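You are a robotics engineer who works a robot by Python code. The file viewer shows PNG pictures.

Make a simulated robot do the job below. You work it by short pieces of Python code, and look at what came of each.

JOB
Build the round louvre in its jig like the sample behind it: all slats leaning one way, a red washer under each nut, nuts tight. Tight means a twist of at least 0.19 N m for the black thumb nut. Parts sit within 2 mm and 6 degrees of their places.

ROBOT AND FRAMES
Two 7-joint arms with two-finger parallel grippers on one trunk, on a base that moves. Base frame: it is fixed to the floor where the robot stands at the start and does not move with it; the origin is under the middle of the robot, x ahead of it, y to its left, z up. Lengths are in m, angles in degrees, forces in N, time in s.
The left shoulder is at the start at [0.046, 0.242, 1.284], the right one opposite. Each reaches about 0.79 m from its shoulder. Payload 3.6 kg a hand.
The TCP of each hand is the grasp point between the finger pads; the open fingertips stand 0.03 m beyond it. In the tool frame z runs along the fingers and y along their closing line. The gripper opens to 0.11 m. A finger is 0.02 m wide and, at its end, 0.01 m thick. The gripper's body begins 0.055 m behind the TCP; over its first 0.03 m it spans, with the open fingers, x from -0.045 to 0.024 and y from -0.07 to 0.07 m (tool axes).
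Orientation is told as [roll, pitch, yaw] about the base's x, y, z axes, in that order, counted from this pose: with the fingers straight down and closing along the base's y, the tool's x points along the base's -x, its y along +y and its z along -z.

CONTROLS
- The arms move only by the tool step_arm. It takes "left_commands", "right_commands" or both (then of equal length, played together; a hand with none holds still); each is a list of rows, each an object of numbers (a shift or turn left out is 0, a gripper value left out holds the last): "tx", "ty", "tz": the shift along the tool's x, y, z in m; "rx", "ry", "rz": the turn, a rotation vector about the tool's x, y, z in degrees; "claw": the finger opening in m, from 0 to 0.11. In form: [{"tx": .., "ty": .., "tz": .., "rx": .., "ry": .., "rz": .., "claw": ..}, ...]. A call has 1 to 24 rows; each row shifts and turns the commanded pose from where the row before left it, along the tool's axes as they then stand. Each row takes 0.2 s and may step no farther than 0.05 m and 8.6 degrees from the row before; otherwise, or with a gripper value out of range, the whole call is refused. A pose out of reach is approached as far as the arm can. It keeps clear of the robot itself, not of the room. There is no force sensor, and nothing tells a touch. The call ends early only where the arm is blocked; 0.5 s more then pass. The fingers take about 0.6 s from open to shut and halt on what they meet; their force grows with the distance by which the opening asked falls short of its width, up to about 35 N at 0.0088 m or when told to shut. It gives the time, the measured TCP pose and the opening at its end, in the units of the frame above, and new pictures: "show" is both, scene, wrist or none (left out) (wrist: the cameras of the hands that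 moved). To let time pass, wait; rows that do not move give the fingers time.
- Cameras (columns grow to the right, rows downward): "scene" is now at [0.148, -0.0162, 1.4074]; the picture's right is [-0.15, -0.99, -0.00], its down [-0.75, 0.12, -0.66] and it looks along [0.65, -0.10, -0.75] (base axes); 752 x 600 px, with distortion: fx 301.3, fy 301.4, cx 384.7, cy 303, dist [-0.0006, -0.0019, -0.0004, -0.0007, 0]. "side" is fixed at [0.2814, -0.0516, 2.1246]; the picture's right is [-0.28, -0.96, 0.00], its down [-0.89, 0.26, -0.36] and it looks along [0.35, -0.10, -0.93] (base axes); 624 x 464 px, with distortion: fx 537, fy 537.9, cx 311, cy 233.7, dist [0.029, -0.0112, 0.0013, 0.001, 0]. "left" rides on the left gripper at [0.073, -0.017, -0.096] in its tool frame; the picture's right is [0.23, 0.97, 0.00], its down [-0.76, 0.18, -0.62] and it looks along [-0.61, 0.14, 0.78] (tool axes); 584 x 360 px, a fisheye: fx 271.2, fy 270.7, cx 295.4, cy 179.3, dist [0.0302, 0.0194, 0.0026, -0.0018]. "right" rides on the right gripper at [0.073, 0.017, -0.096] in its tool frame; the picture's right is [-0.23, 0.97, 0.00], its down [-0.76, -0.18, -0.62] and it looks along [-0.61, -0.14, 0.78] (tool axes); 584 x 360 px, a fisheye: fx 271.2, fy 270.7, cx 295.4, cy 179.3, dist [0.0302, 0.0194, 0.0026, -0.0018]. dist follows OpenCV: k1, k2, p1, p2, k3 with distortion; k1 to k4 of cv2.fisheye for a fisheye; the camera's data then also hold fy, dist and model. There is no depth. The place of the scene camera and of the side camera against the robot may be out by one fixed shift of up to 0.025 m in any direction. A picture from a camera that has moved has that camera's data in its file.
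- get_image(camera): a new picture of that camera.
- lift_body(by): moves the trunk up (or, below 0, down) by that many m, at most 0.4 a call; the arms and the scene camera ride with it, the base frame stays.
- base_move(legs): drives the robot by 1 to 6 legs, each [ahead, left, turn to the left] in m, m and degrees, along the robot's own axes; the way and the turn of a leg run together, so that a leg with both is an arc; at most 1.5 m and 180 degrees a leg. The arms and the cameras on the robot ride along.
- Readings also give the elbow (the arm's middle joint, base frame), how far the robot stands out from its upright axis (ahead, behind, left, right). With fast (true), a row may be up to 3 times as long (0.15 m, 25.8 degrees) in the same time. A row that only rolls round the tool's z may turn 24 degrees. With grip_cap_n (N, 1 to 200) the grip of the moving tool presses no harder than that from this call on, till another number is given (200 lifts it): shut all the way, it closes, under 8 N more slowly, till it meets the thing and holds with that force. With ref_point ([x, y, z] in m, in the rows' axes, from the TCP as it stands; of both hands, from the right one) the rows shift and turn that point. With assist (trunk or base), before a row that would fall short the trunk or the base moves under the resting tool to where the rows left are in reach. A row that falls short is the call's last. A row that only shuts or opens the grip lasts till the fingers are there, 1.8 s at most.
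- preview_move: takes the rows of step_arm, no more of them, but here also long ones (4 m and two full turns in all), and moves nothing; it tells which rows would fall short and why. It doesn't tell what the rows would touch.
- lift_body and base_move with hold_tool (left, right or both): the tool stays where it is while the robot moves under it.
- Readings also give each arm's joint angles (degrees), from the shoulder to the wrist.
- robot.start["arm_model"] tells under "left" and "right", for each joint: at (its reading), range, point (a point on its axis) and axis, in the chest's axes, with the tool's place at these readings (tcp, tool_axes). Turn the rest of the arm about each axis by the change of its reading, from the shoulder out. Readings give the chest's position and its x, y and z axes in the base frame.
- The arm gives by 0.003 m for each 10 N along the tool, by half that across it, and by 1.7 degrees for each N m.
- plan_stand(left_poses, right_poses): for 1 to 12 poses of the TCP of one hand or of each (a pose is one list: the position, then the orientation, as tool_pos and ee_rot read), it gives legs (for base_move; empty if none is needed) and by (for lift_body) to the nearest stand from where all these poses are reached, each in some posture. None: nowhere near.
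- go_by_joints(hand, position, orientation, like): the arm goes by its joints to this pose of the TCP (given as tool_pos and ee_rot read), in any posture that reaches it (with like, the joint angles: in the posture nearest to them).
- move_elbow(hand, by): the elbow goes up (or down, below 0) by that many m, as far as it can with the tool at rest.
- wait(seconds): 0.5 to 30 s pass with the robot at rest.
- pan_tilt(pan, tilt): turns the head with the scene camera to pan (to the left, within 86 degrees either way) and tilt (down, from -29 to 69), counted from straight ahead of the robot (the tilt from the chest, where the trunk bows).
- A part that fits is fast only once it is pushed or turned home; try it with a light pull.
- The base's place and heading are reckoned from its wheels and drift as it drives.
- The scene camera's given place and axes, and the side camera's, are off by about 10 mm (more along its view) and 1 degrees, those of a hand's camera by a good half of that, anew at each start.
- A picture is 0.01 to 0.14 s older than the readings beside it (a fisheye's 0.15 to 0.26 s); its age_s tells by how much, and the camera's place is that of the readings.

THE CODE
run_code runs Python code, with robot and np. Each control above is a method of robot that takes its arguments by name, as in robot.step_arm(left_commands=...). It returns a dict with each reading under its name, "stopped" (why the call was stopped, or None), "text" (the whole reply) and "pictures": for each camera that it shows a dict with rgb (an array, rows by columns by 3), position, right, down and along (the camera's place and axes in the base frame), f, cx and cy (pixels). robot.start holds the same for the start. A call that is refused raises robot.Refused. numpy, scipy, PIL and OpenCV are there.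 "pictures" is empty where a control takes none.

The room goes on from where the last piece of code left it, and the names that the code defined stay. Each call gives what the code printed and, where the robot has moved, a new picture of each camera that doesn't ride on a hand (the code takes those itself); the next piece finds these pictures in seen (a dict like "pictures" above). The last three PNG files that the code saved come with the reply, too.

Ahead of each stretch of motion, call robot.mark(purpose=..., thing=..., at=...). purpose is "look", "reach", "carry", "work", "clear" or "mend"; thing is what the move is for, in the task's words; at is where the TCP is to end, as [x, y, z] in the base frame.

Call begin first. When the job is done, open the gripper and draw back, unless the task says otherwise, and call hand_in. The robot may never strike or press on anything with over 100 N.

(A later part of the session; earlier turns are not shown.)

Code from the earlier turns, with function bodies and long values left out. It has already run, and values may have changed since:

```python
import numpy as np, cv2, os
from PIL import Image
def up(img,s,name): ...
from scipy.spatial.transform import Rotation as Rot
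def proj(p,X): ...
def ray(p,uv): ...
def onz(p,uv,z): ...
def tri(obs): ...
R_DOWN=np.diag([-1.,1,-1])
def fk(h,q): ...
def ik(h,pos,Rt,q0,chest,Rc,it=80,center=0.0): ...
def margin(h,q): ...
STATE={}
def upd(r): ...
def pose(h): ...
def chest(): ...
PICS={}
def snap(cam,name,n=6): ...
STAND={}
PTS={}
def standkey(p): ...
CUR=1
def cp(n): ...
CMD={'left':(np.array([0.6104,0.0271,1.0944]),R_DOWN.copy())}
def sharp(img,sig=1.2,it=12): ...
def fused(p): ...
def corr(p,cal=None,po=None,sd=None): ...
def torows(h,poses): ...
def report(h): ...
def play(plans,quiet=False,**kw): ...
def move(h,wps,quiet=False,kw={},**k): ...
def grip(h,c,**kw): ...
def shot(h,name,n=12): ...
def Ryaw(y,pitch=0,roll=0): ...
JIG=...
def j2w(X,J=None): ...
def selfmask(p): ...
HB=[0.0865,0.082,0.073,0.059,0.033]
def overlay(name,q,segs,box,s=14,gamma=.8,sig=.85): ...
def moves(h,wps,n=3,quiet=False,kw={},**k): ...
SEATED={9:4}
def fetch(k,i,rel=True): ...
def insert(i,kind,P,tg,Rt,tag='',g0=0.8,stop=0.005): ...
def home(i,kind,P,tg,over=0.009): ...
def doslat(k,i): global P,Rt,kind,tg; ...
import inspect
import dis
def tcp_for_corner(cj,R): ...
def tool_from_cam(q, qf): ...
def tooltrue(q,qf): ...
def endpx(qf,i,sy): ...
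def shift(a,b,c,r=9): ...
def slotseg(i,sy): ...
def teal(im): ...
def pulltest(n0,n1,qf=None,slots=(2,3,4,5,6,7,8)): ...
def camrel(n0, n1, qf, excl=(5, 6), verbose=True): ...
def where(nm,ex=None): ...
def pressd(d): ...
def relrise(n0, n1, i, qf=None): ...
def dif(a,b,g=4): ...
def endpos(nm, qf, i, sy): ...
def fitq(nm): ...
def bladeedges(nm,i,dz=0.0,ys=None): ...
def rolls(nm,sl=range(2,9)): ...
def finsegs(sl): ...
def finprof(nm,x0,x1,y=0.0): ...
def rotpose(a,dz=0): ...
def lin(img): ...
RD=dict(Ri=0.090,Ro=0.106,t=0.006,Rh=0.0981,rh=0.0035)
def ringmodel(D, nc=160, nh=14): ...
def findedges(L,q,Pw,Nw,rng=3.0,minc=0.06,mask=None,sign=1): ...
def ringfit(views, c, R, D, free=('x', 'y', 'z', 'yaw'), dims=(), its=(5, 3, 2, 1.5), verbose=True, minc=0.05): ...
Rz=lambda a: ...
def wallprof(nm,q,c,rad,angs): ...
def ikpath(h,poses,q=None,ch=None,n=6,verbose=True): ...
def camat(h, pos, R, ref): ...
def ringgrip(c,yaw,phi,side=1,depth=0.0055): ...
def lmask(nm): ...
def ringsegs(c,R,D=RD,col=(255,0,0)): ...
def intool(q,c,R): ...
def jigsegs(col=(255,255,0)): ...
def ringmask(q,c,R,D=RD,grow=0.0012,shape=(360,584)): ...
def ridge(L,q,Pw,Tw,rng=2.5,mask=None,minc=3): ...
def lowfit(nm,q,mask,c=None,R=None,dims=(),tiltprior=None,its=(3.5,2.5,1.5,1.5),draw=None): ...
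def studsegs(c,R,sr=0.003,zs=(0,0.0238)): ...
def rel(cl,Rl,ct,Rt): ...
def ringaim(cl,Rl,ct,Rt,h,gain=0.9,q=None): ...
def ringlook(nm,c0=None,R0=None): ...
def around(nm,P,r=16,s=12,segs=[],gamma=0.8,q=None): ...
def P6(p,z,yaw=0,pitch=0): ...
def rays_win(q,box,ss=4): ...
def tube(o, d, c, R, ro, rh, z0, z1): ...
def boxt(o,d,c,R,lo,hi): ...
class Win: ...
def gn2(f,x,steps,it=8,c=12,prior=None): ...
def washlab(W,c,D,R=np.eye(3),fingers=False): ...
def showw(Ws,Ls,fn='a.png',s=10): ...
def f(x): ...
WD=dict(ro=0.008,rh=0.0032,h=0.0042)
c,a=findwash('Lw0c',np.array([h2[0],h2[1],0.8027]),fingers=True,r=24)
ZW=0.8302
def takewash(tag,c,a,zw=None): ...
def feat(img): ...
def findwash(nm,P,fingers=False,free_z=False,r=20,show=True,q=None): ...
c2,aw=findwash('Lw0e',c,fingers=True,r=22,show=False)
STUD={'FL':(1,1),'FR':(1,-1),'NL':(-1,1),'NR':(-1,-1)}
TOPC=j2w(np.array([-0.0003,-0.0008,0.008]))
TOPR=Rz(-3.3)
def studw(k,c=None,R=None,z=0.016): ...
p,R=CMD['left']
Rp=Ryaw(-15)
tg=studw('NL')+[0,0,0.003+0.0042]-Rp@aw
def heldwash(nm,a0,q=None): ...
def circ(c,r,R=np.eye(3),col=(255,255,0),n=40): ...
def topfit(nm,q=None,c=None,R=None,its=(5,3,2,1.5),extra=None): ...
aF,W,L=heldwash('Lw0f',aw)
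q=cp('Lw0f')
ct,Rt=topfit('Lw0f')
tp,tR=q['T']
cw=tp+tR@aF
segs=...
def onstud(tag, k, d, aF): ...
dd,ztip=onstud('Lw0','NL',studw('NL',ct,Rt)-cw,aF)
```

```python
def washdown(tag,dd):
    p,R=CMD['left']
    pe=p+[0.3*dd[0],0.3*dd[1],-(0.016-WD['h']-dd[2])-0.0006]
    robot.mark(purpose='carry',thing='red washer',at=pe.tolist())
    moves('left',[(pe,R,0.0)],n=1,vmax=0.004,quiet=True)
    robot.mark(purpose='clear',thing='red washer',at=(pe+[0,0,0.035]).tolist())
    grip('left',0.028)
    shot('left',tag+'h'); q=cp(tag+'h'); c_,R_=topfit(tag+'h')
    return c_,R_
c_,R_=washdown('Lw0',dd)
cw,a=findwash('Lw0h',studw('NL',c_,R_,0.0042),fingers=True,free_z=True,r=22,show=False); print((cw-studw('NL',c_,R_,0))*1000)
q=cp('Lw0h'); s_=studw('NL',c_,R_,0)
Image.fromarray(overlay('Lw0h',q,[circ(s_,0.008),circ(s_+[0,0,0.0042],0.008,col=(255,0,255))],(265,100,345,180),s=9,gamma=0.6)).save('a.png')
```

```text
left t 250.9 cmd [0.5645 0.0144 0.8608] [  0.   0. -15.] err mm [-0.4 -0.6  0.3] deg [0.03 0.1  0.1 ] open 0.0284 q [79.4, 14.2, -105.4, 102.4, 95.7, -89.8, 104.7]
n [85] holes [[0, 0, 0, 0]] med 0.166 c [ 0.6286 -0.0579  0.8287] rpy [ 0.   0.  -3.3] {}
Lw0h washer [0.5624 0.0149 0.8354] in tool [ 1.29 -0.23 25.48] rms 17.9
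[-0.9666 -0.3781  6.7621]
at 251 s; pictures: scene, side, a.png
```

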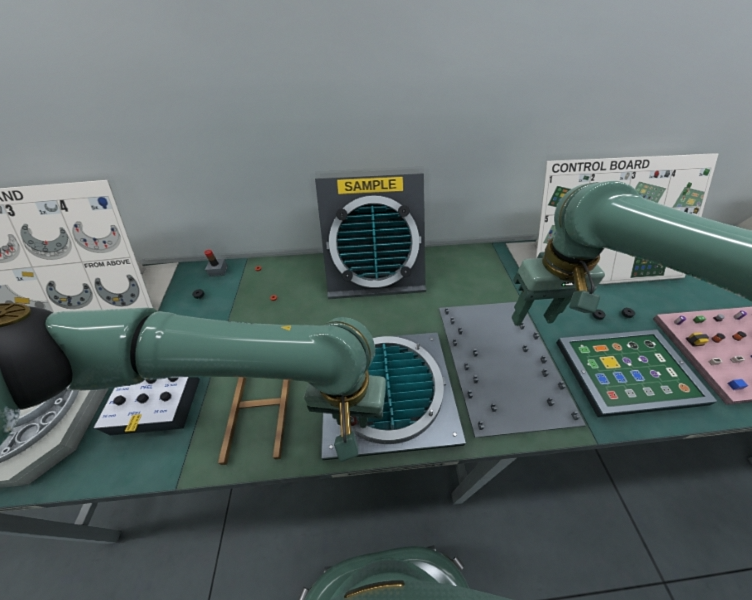

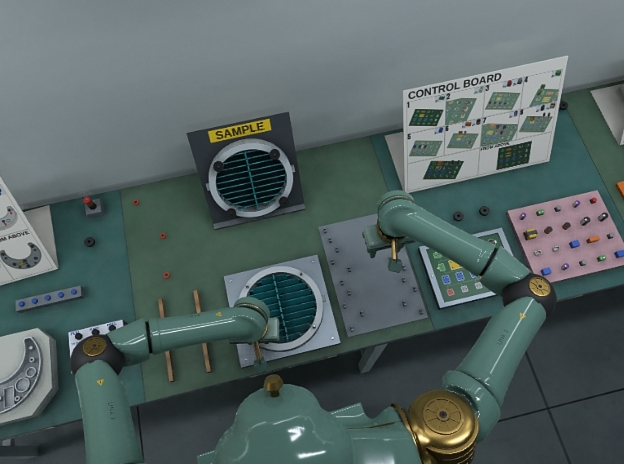

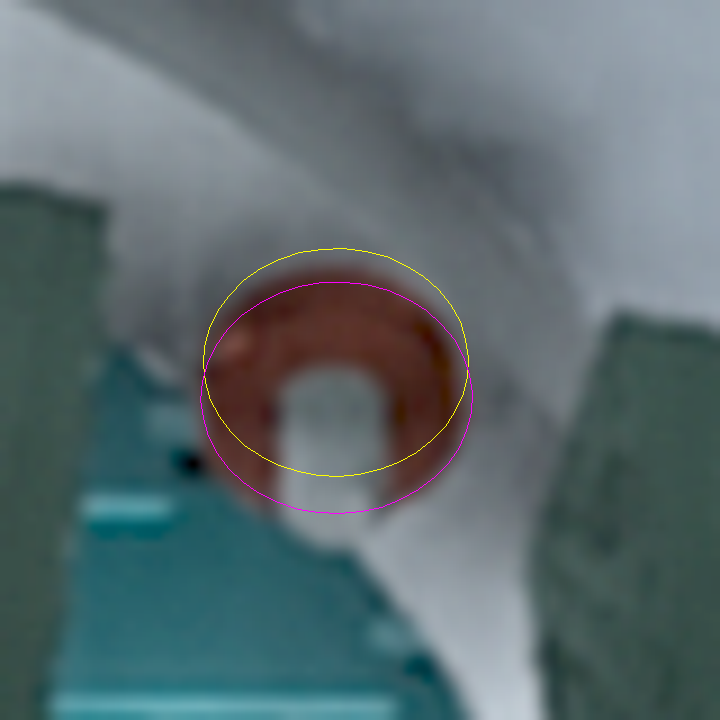

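```python
qc=cp('C0')
for px in ((612,1175),(655,1125),(790,1085),(862,1085),(908,1112)):
    print('base',[np.round(onz(qc,np.array([[px[0]/2,px[1]/2]]),z),3).tolist() for z in (0.03,0.2)])
q=cp('Lt4')
for px in ((440,80),(484,46),(385,75)):
    print('base L',[np.round(onz(q,np.array([[px[0]/2,px[1]/2]]),z)-[0.204,0,0],3).tolist() for z in (0.03,0.2)])
qs=cp('S0'); qc1=cp('Ct0')
print('board foot',onz(qs,np.array([[428/2,457/2]]),0.80),onz(qs,np.array([[610/2,417/2]]),0.80))
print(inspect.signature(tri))
def tri2(*obs_):
    A=np.zeros((3,3));b=np.zeros(3)
    for q,u in obs_:
        d=np.asarray(ray(q,np.array([u],float))).reshape(3); M=np.eye(3)-np.outer(d,d); A+=M; b+=M@q['position']
    return np.linalg.solve(A,b)
print('board top left',tri2((qs,(375/2,266/2)),(qc1,(316,179))))
print('left sign corner',onz(qs,np.array([[115/2,537/2]]),0.80),onz(qs,np.array([[100/2,411/2]]),0.80))
print('knob stand',onz(qs,np.array([[186/2,430/2]]),0.80), tri2((qs,(174/2,399/2)),(qc1,(208,252))))
def chestat(bx,by,yaw,dz=0.0):
    c0,Rc0=chest(); b0=np.array(STATE['robot x, y, heading']); Rb=Rz(yaw-b0[2])
    return np.array([bx,by,dz])+Rb@(c0-[b0[0],b0[1],0]), Rb@Rc0
def trystand(h,b,q0,poses):
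    ch=chestat(*b); q=np.array(q0,float)
    p,R=fk(h,q,*ch)[:2] if False else (None,None)
    for nm,P,R in poses:
        q,e=ik(h,np.array(P),R,q,*ch,it=200,center=0.02); q,e=ik(h,np.array(P),R,q,*ch)
        print('  ',nm,np.round(q).astype(int).tolist(),'m',round(margin(h,q)),'e',round(e,2),'ahead',np.round(Rz(-b[2])@(np.array(P)-[b[0],b[1],0]),2)[:2])
def atz(p,z): return np.array([p[0],p[1],z])
for b in ((0.255,0.13,-40),(0.27,0.13,-40),(0.26,0.15,-45)):
    print(b)
    trystand('left',b,STATE['left_joint angles'],[('w1',atz(PTS['w1'],.83),Ryaw(-25)),('NR',atz(studw('NR'),.861),Ryaw(-40)),('w2',atz(PTS['w2'],.83),Ryaw(-15)),('FR',atz(studw('FR'),.861),Ryaw(-30)),('w3',atz(PTS['w3'],.83),Ryaw(-3,-15)),('FL',atz(studw('FL'),.861),Ryaw(-30,-15)),('nL',atz(PTS['nL'],.83),Ryaw(-3)),('FL',atz(studw('FL'),.87),Ryaw(-40))])
```

```text
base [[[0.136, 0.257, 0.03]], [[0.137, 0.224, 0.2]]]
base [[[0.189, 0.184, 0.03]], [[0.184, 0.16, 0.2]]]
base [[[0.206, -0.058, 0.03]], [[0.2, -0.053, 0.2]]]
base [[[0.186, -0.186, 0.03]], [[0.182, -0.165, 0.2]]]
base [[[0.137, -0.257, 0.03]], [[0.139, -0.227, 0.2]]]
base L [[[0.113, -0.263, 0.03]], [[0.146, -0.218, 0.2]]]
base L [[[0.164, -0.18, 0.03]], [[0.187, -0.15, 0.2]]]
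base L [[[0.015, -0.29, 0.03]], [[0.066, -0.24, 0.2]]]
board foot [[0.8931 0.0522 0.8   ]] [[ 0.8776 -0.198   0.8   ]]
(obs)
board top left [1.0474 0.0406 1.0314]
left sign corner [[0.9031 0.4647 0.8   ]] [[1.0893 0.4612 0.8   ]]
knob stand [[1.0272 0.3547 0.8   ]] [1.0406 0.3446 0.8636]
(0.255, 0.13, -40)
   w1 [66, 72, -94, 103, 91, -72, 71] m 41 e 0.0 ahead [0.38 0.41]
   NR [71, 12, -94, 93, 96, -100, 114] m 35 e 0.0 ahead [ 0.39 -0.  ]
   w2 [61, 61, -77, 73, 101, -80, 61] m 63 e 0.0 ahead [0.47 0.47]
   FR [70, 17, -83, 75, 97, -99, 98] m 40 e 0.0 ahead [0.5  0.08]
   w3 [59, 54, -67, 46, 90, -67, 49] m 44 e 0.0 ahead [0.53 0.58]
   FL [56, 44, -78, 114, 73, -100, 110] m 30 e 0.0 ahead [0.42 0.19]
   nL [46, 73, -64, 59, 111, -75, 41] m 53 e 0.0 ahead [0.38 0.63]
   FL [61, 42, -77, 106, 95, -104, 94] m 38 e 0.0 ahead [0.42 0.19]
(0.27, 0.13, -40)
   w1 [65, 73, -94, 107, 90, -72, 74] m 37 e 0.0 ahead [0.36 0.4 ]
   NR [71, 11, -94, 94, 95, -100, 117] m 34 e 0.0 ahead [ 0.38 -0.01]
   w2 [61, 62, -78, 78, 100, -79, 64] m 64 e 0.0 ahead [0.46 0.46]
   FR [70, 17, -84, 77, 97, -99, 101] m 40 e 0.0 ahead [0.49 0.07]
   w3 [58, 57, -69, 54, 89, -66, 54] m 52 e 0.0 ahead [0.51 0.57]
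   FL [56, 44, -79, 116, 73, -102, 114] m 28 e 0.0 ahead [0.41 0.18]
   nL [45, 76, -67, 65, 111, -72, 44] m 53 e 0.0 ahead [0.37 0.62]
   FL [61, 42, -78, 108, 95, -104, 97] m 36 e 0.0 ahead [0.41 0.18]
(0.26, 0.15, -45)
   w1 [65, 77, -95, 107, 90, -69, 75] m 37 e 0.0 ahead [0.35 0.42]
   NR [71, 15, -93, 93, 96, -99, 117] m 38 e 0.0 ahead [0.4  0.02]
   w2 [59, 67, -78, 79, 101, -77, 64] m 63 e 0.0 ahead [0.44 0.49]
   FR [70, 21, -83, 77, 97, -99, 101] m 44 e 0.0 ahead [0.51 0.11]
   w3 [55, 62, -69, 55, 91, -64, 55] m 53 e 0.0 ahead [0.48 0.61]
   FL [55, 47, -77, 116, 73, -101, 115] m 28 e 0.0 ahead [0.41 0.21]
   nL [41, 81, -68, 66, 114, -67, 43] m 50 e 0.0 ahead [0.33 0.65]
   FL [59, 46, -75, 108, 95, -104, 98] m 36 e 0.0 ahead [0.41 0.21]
at 251 s; pictures: none, as the robot has not moved
```

```python
print(STAND,CUR,PICS['Lw0h']['stand'],PICS['Lw0h']['base'])
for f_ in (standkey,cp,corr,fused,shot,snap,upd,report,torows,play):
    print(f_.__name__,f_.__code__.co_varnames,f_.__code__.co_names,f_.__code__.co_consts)
dis.dis(cp); dis.dis(standkey)
```

```text
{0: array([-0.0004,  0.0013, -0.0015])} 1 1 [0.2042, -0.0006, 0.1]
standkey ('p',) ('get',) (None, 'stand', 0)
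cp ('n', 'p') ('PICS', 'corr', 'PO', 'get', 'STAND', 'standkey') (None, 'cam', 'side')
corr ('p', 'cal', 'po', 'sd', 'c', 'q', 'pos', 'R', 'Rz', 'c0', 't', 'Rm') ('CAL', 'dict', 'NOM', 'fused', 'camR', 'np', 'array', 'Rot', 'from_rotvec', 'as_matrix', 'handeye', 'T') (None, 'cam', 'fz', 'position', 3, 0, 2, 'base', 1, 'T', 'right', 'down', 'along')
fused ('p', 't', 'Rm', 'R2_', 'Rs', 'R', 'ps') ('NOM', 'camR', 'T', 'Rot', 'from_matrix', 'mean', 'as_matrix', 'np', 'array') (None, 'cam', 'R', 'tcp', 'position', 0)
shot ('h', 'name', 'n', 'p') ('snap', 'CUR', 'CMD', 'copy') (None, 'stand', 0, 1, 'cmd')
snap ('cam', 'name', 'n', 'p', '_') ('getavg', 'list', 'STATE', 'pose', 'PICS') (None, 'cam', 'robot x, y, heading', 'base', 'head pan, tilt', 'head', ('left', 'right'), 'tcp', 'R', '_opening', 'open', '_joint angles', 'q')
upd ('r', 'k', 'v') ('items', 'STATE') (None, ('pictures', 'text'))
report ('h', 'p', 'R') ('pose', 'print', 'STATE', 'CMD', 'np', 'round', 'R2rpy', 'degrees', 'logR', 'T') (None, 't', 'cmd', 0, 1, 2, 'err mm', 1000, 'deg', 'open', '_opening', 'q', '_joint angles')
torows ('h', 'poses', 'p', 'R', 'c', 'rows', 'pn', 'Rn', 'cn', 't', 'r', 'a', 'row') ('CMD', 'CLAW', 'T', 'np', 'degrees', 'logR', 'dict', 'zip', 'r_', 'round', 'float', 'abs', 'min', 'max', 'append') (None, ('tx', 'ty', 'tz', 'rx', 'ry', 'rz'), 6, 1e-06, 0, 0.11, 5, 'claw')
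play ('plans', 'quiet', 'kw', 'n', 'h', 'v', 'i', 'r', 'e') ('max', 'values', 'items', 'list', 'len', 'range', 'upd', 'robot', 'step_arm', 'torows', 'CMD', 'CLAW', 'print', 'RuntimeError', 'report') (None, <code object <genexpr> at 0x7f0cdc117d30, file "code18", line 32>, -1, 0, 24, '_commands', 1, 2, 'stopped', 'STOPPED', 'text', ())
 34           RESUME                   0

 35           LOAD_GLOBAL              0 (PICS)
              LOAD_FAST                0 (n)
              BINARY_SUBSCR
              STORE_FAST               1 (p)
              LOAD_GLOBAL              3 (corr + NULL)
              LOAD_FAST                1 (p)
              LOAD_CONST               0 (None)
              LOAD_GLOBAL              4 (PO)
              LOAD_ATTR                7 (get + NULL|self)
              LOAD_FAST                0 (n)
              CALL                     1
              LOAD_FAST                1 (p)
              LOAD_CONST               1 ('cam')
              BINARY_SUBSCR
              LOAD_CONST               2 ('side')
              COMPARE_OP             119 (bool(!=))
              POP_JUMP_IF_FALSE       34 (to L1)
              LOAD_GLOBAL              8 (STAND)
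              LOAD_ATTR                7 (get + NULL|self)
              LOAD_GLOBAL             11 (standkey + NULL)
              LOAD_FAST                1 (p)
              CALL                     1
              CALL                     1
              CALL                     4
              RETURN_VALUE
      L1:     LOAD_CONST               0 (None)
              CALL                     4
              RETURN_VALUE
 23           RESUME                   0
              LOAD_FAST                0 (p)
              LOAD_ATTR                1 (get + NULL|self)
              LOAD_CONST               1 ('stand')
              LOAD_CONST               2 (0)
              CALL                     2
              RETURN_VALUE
at 251 s; pictures: none, as the robot has not moved
```

```python
def drive(legs,**kw):
    b0=np.array(STATE['robot x, y, heading'],float)
    r=robot.base_move(legs=legs,**kw); upd(r)
    b1=np.array(STATE['robot x, y, heading'],float); dR=Rz(b1[2]-b0[2])
    for h in ('left','right'):
        if kw.get('hold_tool') in (h,'both'): continue
        p,R=CMD[h]; CMD[h]=(np.r_[b1[:2],0]+dR@(p-np.r_[b0[:2],0]),dR@R)
    print('base',b1,'stopped',r['stopped']); report('left'); report('right')
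    return r
def arc(to):
    b0=np.array(STATE['robot x, y, heading'],float); th=to[2]-b0[2]
    D=Rz(-b0[2])@np.array([to[0]-b0[0],to[1]-b0[1],0]); v=Rz(-th/2)@D/np.sinc(th/360)
    return [round(float(v[0]),4),round(float(v[1]),4),round(float(th),2)]
p,R=CMD['left']
robot.mark(purpose='clear',thing='red washer',at=(p+[0,0,0.06]).tolist())
move('left',[(p+[0,0,0.06],R,0.032)],vmax=0.03,quiet=True)
robot.mark(purpose='reach',thing='red washer',at=[PTS['w1'][0],PTS['w1'][1],0.830])
leg=arc((0.255,0.13,-40)); print(leg)
r=drive([leg])
snap('scene','CB'); PICS['CB']['stand']=CUR; snap('side','SB')
```

```text
[0.0033, 0.143, -40.1]
base [  0.2476   0.1304 -40.2   ] stopped None
left t 254.8 cmd [ 0.5321 -0.0911  0.9208] [  0.    0.  -55.3] err mm [ 6.8 -2.9  0.8] deg [-0.14  0.02  0.4 ] open 0.0315 q [87.2, 15.3, -103.3, 108.3, 104.4, -93.3, 108.5]
right t 254.8 cmd [ 0.3822 -0.4156  0.96  ] [  0.     0.   -43.65] err mm [ 9.  -3.5 -0.9] deg [0.14 0.   0.25] open 0.0505 q [70.5, 60.0, -71.6, 103.0, 111.4, -107.6, 78.7]
at 255 s; pictures: scene, side
```

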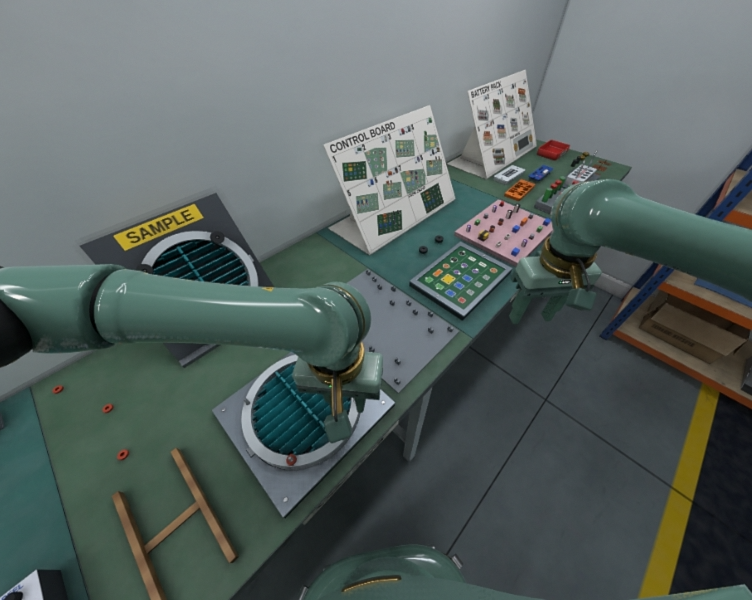

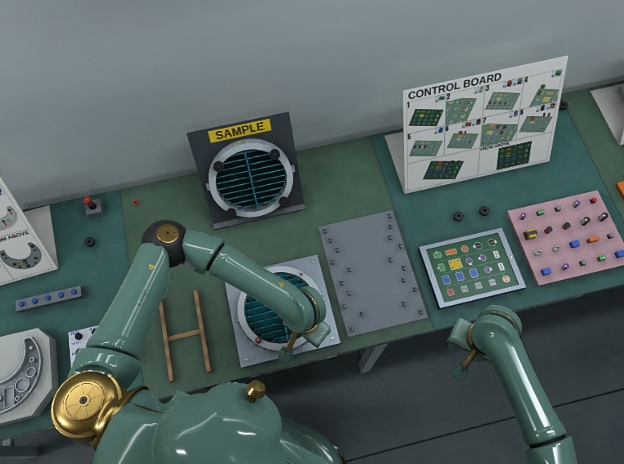

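```python
def resync(hs=('left','right')):
    for h in hs:
        p,R=pose(h); Rc_=CMD[h][1]; dy=Rot.from_matrix(R@Rc_.T).as_rotvec(degrees=True)[2]
        CMD[h]=(p.copy(),Rz(dy)@Rc_)
resync(); print(chest(), STATE['robot x, y, heading'])
shot('left','LB0')
q=cp('CB')
segs=ringsegs(TOPC,TOPR)[:2]+[circ(atz(PTS[n],0.8027),0.008) for n in ('w1','w2','w3')]+[circ(PTS[n],0.006) for n in ('b_nl','b_fl','b_nr','nR1','nR2')]
Image.fromarray(overlay('CB',q,segs,(30,220,460,530),s=3)).save('a.png')
Image.fromarray(overlay('LB0',cp('LB0'),segs,(0,0,584,360),s=2)).save('b.png')
```

```text
(array([0.2809, 0.1039, 1.2346]), array([[ 0.761 ,  0.6434,  0.083 ],
       [-0.6396,  0.7655, -0.0695],
       [-0.1083, -0.0002,  0.9941]])) [0.2476, 0.1304, -40.2]
at 255 s; pictures: a.png, b.png
```

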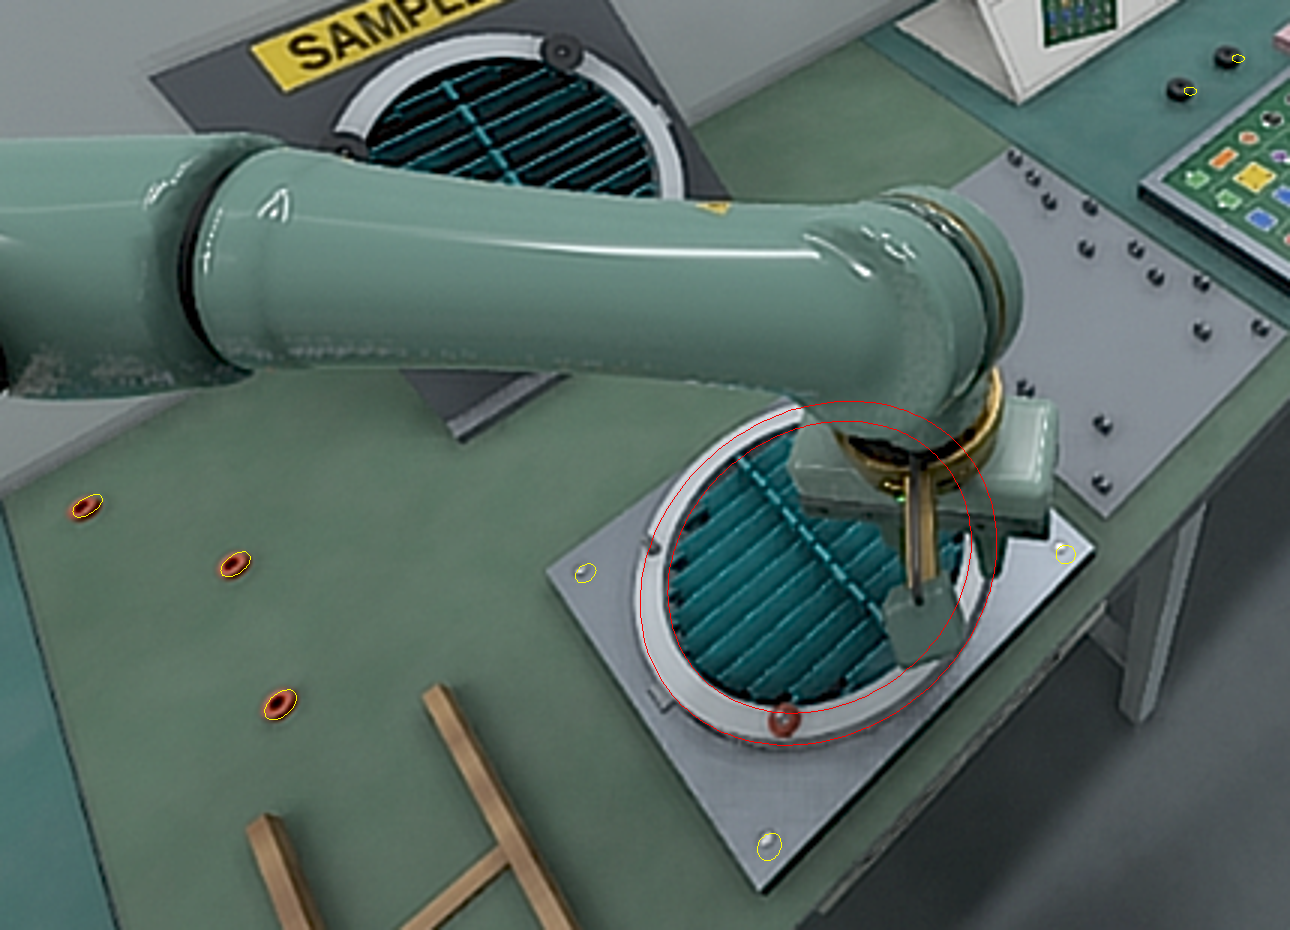

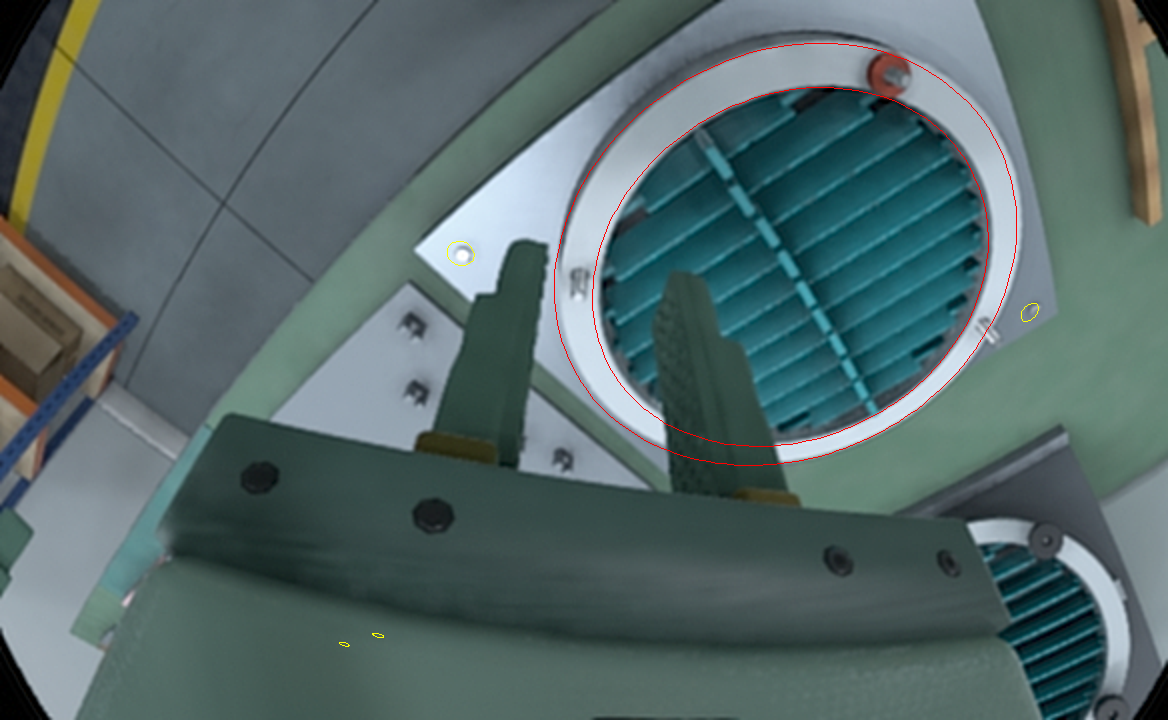

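```python
def jigfit(nm,c=None,R=None,its=(6,4,2,1.5),tilt=True,extra=None,verbose=True):
    q=cp(nm); c=TOPC if c is None else c; R=TOPR if R is None else R
    img=PICS[nm]['rgb']; a=img.astype(float)
    m=selfmask(PICS[nm]).copy()
    red=cv2.dilate(((a[...,0]-np.maximum(a[...,1],a[...,2]))>10).astype(np.uint8),np.ones((7,7),np.uint8))>0; m|=red
    for k in STUD:
        u=proj(q,np.array([studw(k,c,R,z) for z in (0,0.016)]))
        if np.abs(u).max()<2000: m|=cv2.line(np.zeros(m.shape,np.uint8),tuple(int(v) for v in u[0]),tuple(int(v) for v in u[1]),1,17)>0
        if k in NUTON: m|=cylmask(q,studw(k,c,R,0),0.016,0,0.02)
    if extra is not None: m|=extra
    c,R,_=ringfit([(img,q,m)],c,R,RD,free=('x','y','z'),its=its,minc=0.025,verbose=False)
    xs=(np.arange(10)-4.5)*JIG['pitch']; m2=m|ringmask(q,c,R)
    for it in range(2):
        Pb=np.array([[xs[i]+0.0044,sy*y,-0.0066,i] for i in range(1,10) for sy in (-1,1) for y in np.linspace(0.016,HB[SEATED[i]]-0.005,8)])
        uo,n,ok=ridge(a[...,1],q,Pb[:,:3]@R.T+c,np.tile(R[:,1],(len(Pb),1)),2.5,m2,2)
        if ok.sum()<25: print('few ridges',ok.sum()); break
        Pl=(np.asarray(onz(q,uo[ok],c[2]-0.0066)).reshape(-1,3)-c)@R; ids=Pb[ok,3].astype(int); us=np.unique(ids)
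        A=np.c_[Pl[:,1],(ids[:,None]==us[None])*1.0]; b=Pl[:,0]; w=np.ones(len(b))
        for _ in range(5):
            s=np.linalg.lstsq(A*w[:,None],b*w,rcond=None)[0]; r_=A@s-b; w=1/np.sqrt(1+(r_/0.0002)**2)
        R=Rz(-np.degrees(s[0]))@R
    c,R,_=ringfit([(img,q,m)],c,R,RD,free=('x','y','z'),its=(1.5,),minc=0.025,verbose=verbose)
    return c,R
NUTON=set()
def cylmask(q,c,r,z0,z1,shape=(360,584)):
    a=np.linspace(0,2*np.pi,24); P=np.array([c+[r*np.cos(t),r*np.sin(t),z] for t in a for z in (z0,z1)]); u=proj(q,P); m=np.zeros(shape,np.uint8)
    if np.abs(u).max()<2000 and ((P-q['position'])@q['along']).min()>0: cv2.fillConvexPoly(m,cv2.convexHull(np.round(u).astype(np.int32)),1)
    return m>0
jigfit('Lw0f'); jigfit('Lw0h')
cB,RB=jigfit('LB0')
def studviews(nm,c,R,ks=STUD,fn='a.png',r=18,s=11,wash=False):
    q=cp(nm); ims=[]
    for k in ks:
        segs=ringsegs(c,R)[:2]+[circ(studw(k,c,R,0),0.0035,col=(255,0,255)),circ(studw(k,c,R,0.014),0.003,col=(255,0,255))]
        if wash: segs+=[circ(studw(k,c,R,0),0.008),circ(studw(k,c,R,0.004),0.008)]
        ims.append(around(nm,studw(k,c,R,0.006),r=r,s=s,segs=segs))
    Image.fromarray(np.hstack(ims)).save(fn)
studviews('LB0',cB,RB,('NL','NR','FL'),wash=True,r=22)
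```

```text
n [96] holes [[0, 0, 0, 0]] med 0.113 c [ 0.6287 -0.0584  0.8294] rpy [ 0.    0.   -3.35] {}
n [85] holes [[0, 0, 0, 0]] med 0.168 c [ 0.6286 -0.0579  0.8287] rpy [ 0.    0.   -3.27] {}
n [246] holes [[0, 0, 0, 0]] med 0.181 c [ 0.6294 -0.0562  0.8287] rpy [ 0.    0.   -2.91] {}
at 255 s; pictures: a.png
```

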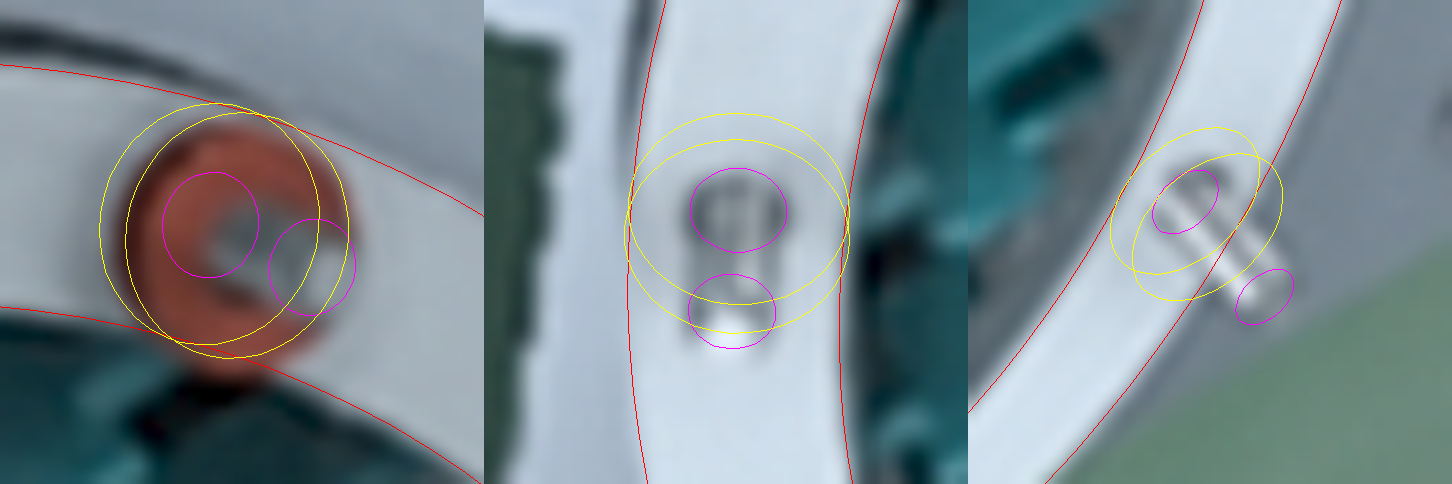

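```python
def rebase(c,R):
    global TOPC,TOPR
    dR=R@TOPR.T; dR=Rz(Rot.from_matrix(dR).as_euler('xyz',degrees=True)[2]); t=c-TOPC; t[2]=0
    for k in PTS: PTS[k]=TOPC+t+dR@(PTS[k]-TOPC)
    cj=TOPC+t+dR@(np.array([JIG['cx'],JIG['cy'],JIG['z']])-TOPC); JIG['cx'],JIG['cy']=cj[:2]; JIG['yaw']+=np.degrees(np.arctan2(dR[1,0],dR[0,0]))
    TOPC=TOPC+t; TOPR=dR@TOPR
rebase(cB,RB)
w=atz(PTS['w1'],0.8027); Rw=Ryaw(-25)
hov=atz(w,0.8405)
robot.mark(purpose='reach',thing='red washer',at=atz(w,0.830).tolist())
moves('left',[(hov+[-0.012,-0.014,0.035],Rw,0.030),(hov,Rw,0.030,0.015)],n=3,vmax=0.045,blend=0.02)
shot('left','Lw1a'); c,a=findwash('Lw1a',w,fingers=True,r=22); up(sharp(PICS['Lw1a']['rgb'],1.2),2,'b.png')
findwash('Lw1a',w,fingers=True,r=22,free_z=True,show=False);
```

```text
left t 258.3 cmd [0.8023 0.2036 0.8405] [  0.   0. -25.] err mm [-0.9 -0.4 -0.2] deg [ 0.14 -0.18  0.  ] open 0.0307 q [75.7, 73.8, -104.5, 105.2, 92.6, -69.5, 70.9]
Lw1a washer [0.8019 0.2033 0.8027] in tool [-0.51  0.26 37.69] rms 7.5
Lw1a washer [0.8022 0.2033 0.8021] in tool [-0.84  0.34 38.31] rms 7.5
at 258 s; pictures: scene, side, a.png, b.png
```

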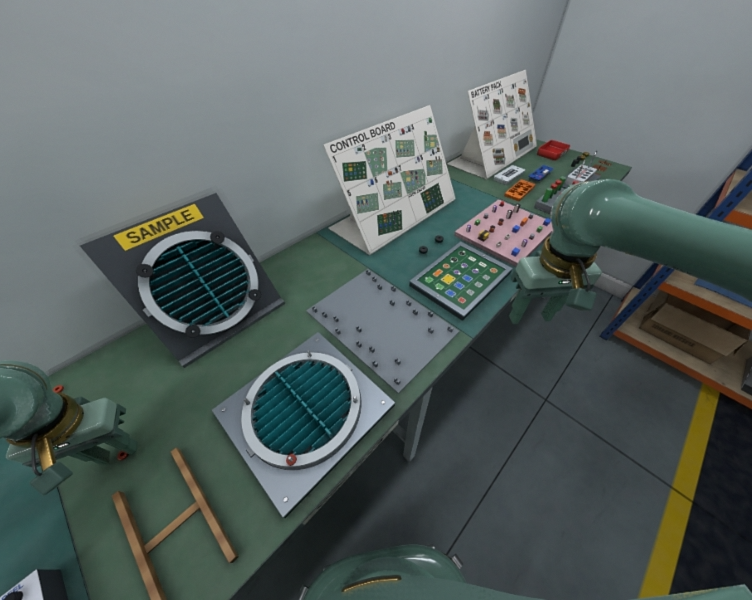

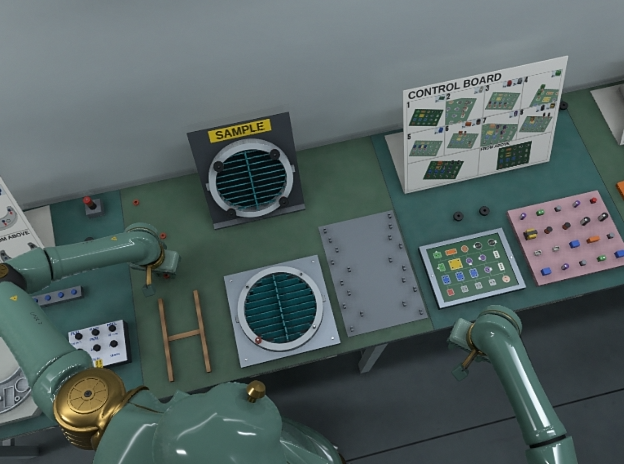

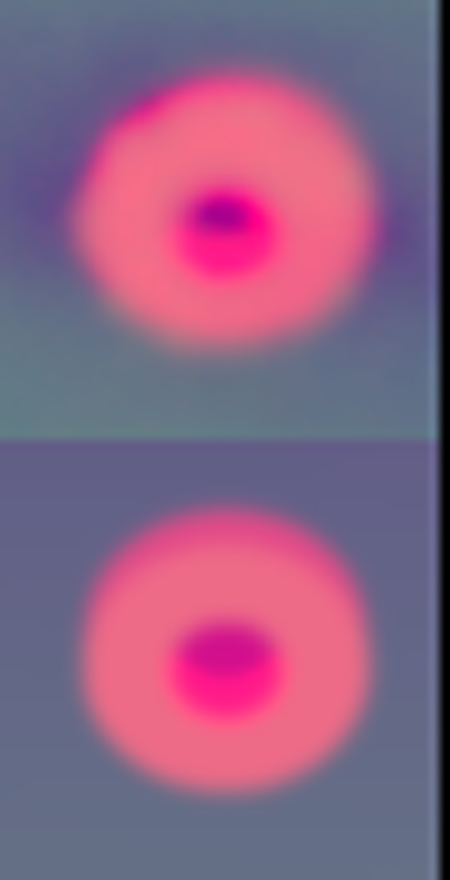

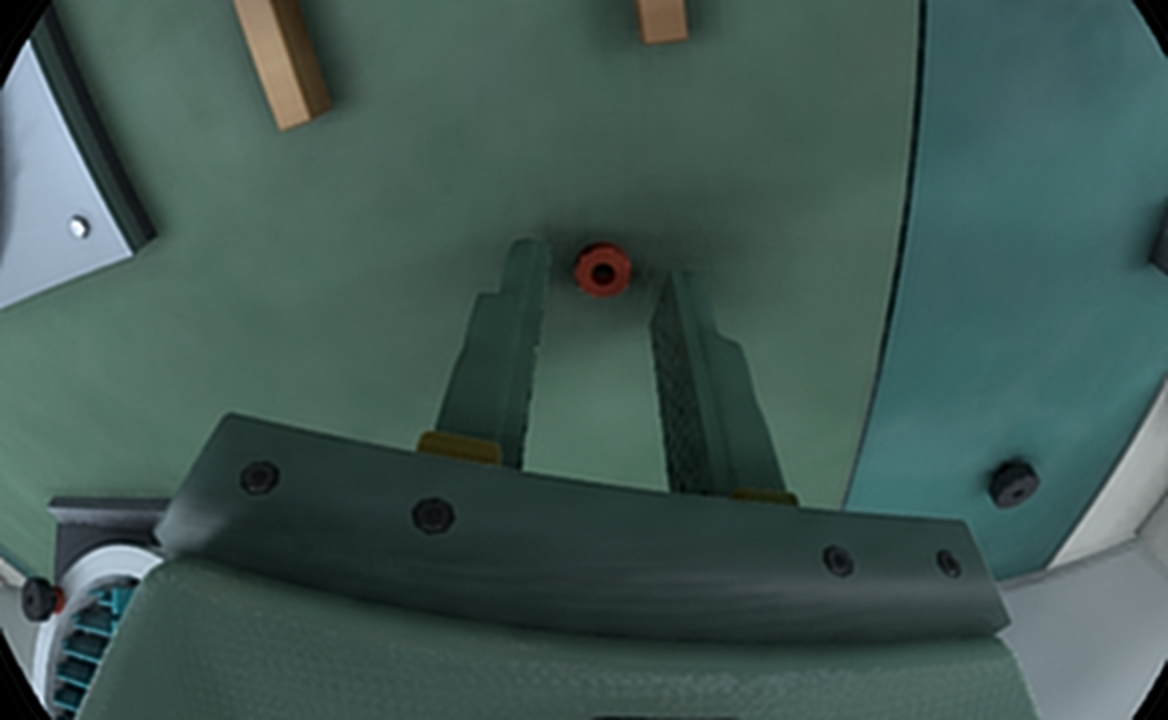

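```python
def takewash(tag,c,a,zw=ZW):
    p,R=CMD['left']
    g=p+0.8*R@np.array([a[0],a[1],0]); g[2]=zw
    robot.mark(purpose='reach',thing='red washer',at=g.tolist())
    moves('left',[(g,R,0.026,0.005)],n=2)
    shot('left',tag+'d'); c2,a2=findwash(tag+'d',c,fingers=True,r=22,show=False)
    if a2 is not None and abs(a2[0])<0.004 and abs(a2[1])<0.0045:
        grip('left',0.0); shot('left',tag+'e'); aE,_,_=heldwash(tag+'e',np.array([a2[0],0,a2[2]])); return aE
def carrywash(tag,k,aw,Rp,via=None):
    p,R=CMD['left']
    tg=studw(k)+[0,0,0.003+WD['h']]-Rp@aw
    robot.mark(purpose='carry',thing='red washer',at=(tg-[0,0,0.019]).tolist())
    u=(tg-p); u[2]=0; u/=np.linalg.norm(u)
    moves('left',[(p+u*0.012+[0,0,0.058],R,0.0,0.025)]+(via or [])+[(tg-u*0.012+[0,0,0.012],Rp,0.0),(tg,Rp,0.0,0.01)],n=4,vmax=0.045,blend=0.02)
    nm=tag+'f'; shot('left',nm); q=cp(nm); tp,tR=q['T']
    aF,W,L=heldwash(nm,aw); ct,Rt=jigfit(nm,its=(4,2,1.5)); cw=tp+tR@aF
    d=studw(k,ct,Rt)-cw; print('stud-washer',np.round(d*1000,2))
    segs=ringsegs(ct,Rt)[:2]+[circ(cw,0.008),circ(cw,0.0032),circ(cw-[0,0,0.0042],0.008)]
    for kk in STUD: segs+=[circ(studw(kk,ct,Rt,0),0.0035,col=(255,0,255)),circ(studw(kk,ct,Rt,0.014),0.003,col=(255,0,255))]
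    Image.fromarray(around(nm,cw-[0,0,0.008],r=28,s=13,segs=segs,gamma=0.6)).save('a.png')
    Image.fromarray(overlay(nm,q,segs,(0,0,584,360),s=2)).save('b.png')
    return d,aF,ct,Rt
aw=takewash('Lw1',c,a)
if aw is not None and 0.0135<STATE['left_opening']<0.0175:
    d,aF,ct,Rt=carrywash('Lw1','NR',aw,Ryaw(-45))
```

```text
left t 259.9 cmd [0.8028 0.2036 0.8302] [  0.   0. -25.] err mm [-0.2 -1.3 -0.5] deg [ 0.09 -0.04 -0.1 ] open 0.0259 q [74.4, 72.8, -104.6, 103.7, 91.7, -67.7, 70.2]
Lw1d washer [0.802  0.2033 0.8027] in tool [ 0.58  0.42 26.96] rms 11.8
left t 260.5 cmd [0.8028 0.2036 0.8302] [  0.   0. -25.] err mm [-0.5 -1.1 -0.2] deg [ 0.09 -0.04 -0.1 ] open 0.0146 q [74.4, 72.9, -104.6, 103.8, 91.7, -67.7, 70.2]
Lw1e washer in tool [ 0.74  0.3  -0.35] rms 14.3
left t 264.4 cmd [ 0.557  -0.1226  0.8792] [  0.   0. -45.] err mm [ 1.  -1.3  0.4] deg [ 0.   -0.14  0.3 ] open 0.0146 q [81.8, 12.1, -103.8, 96.2, 100.2, -89.8, 109.6]
Lw1f washer in tool [ 0.95  0.33 -0.76] rms 14.0
n [177] holes [[0, 0, 0, 0]] med 0.097 c [ 0.6309 -0.0569  0.8291] rpy [ 0.   0.  -2.9] {}
stud-washer [ 0.37 -0.5  -6.54]
at 264 s; pictures: scene, side, a.png, b.png
```

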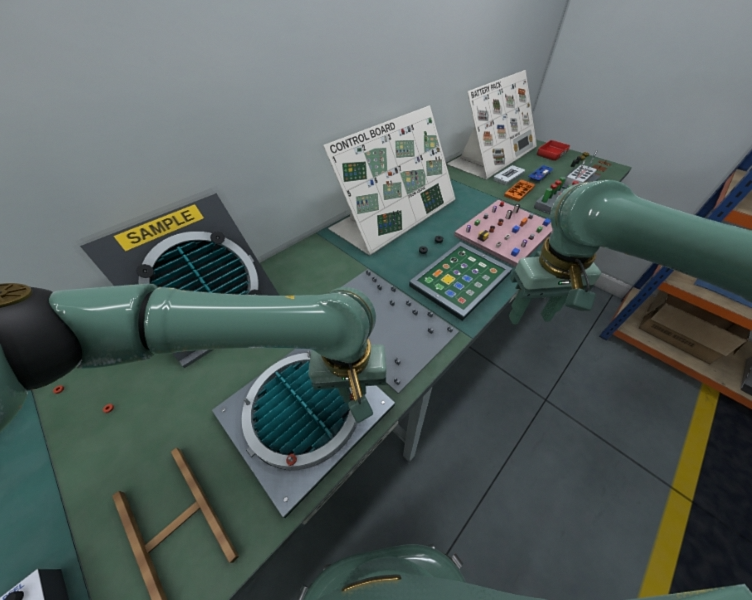

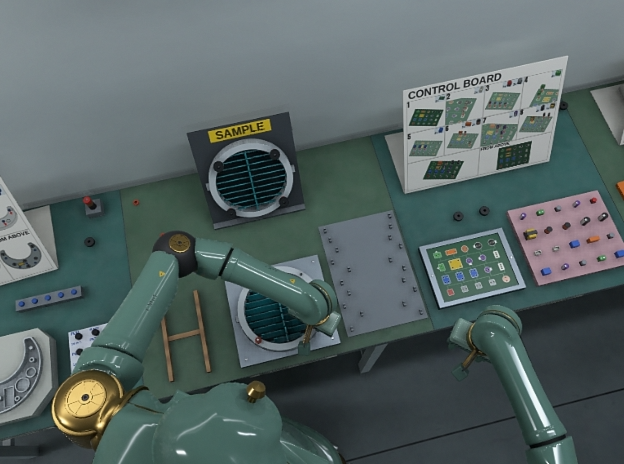

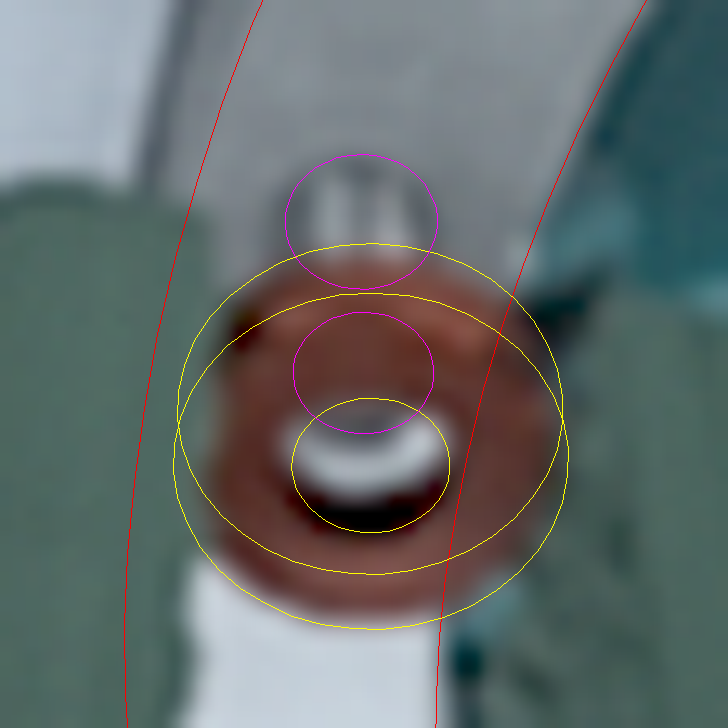

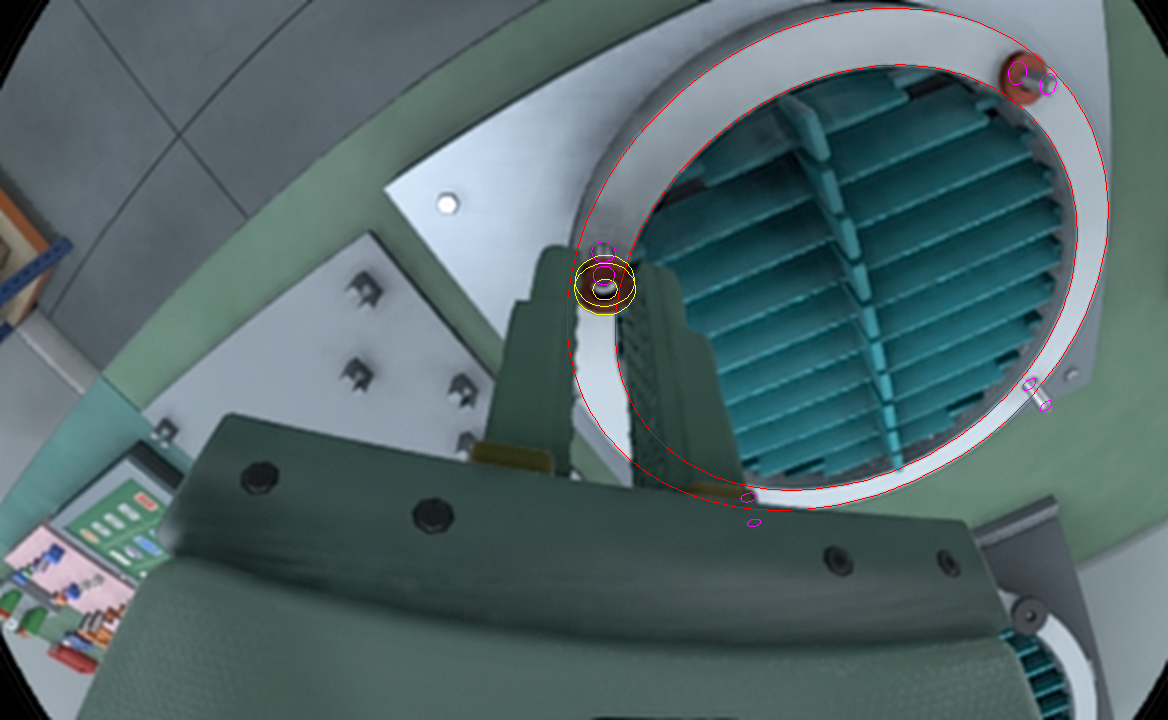

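```python
studviews('Lw1f',ct,Rt,('NL',),wash=True,r=22,s=14,fn='c.png')
def topfit(nm,**k): return jigfit(nm,its=(4,2,1.5),verbose=False)
dd,ztip=onstud('Lw1','NR',d,aF)
if abs(dd[2])<0.0015:
    c_,R_=washdown('Lw1',dd)
    studviews('Lw1h',c_,R_,('NR','NL'),wash=True,r=22,s=14,fn='b.png')
```

```text
left t 266.3 cmd [ 0.5573 -0.123   0.8729] [  0.   0. -45.] err mm [-0.6  0.  -0.6] deg [ 0.   -0.14  0.3 ] open 0.0146 q [81.0, 11.9, -104.0, 95.5, 99.3, -89.3, 109.2]
Lw1g washer in tool [ 0.82  0.32 -0.65] rms 15.1
stud-washer [ 0.22  0.08 -0.8 ]
left t 268.2 cmd [ 0.5574 -0.123   0.8597] [  0.   0. -45.] err mm [-0.4  0.7 -0.8] deg [ 0.   -0.14  0.1 ] open 0.0285 q [79.4, 11.5, -104.5, 94.0, 97.5, -88.3, 108.3]
at 268 s; pictures: scene, side, c.png, a.png, b.png
```

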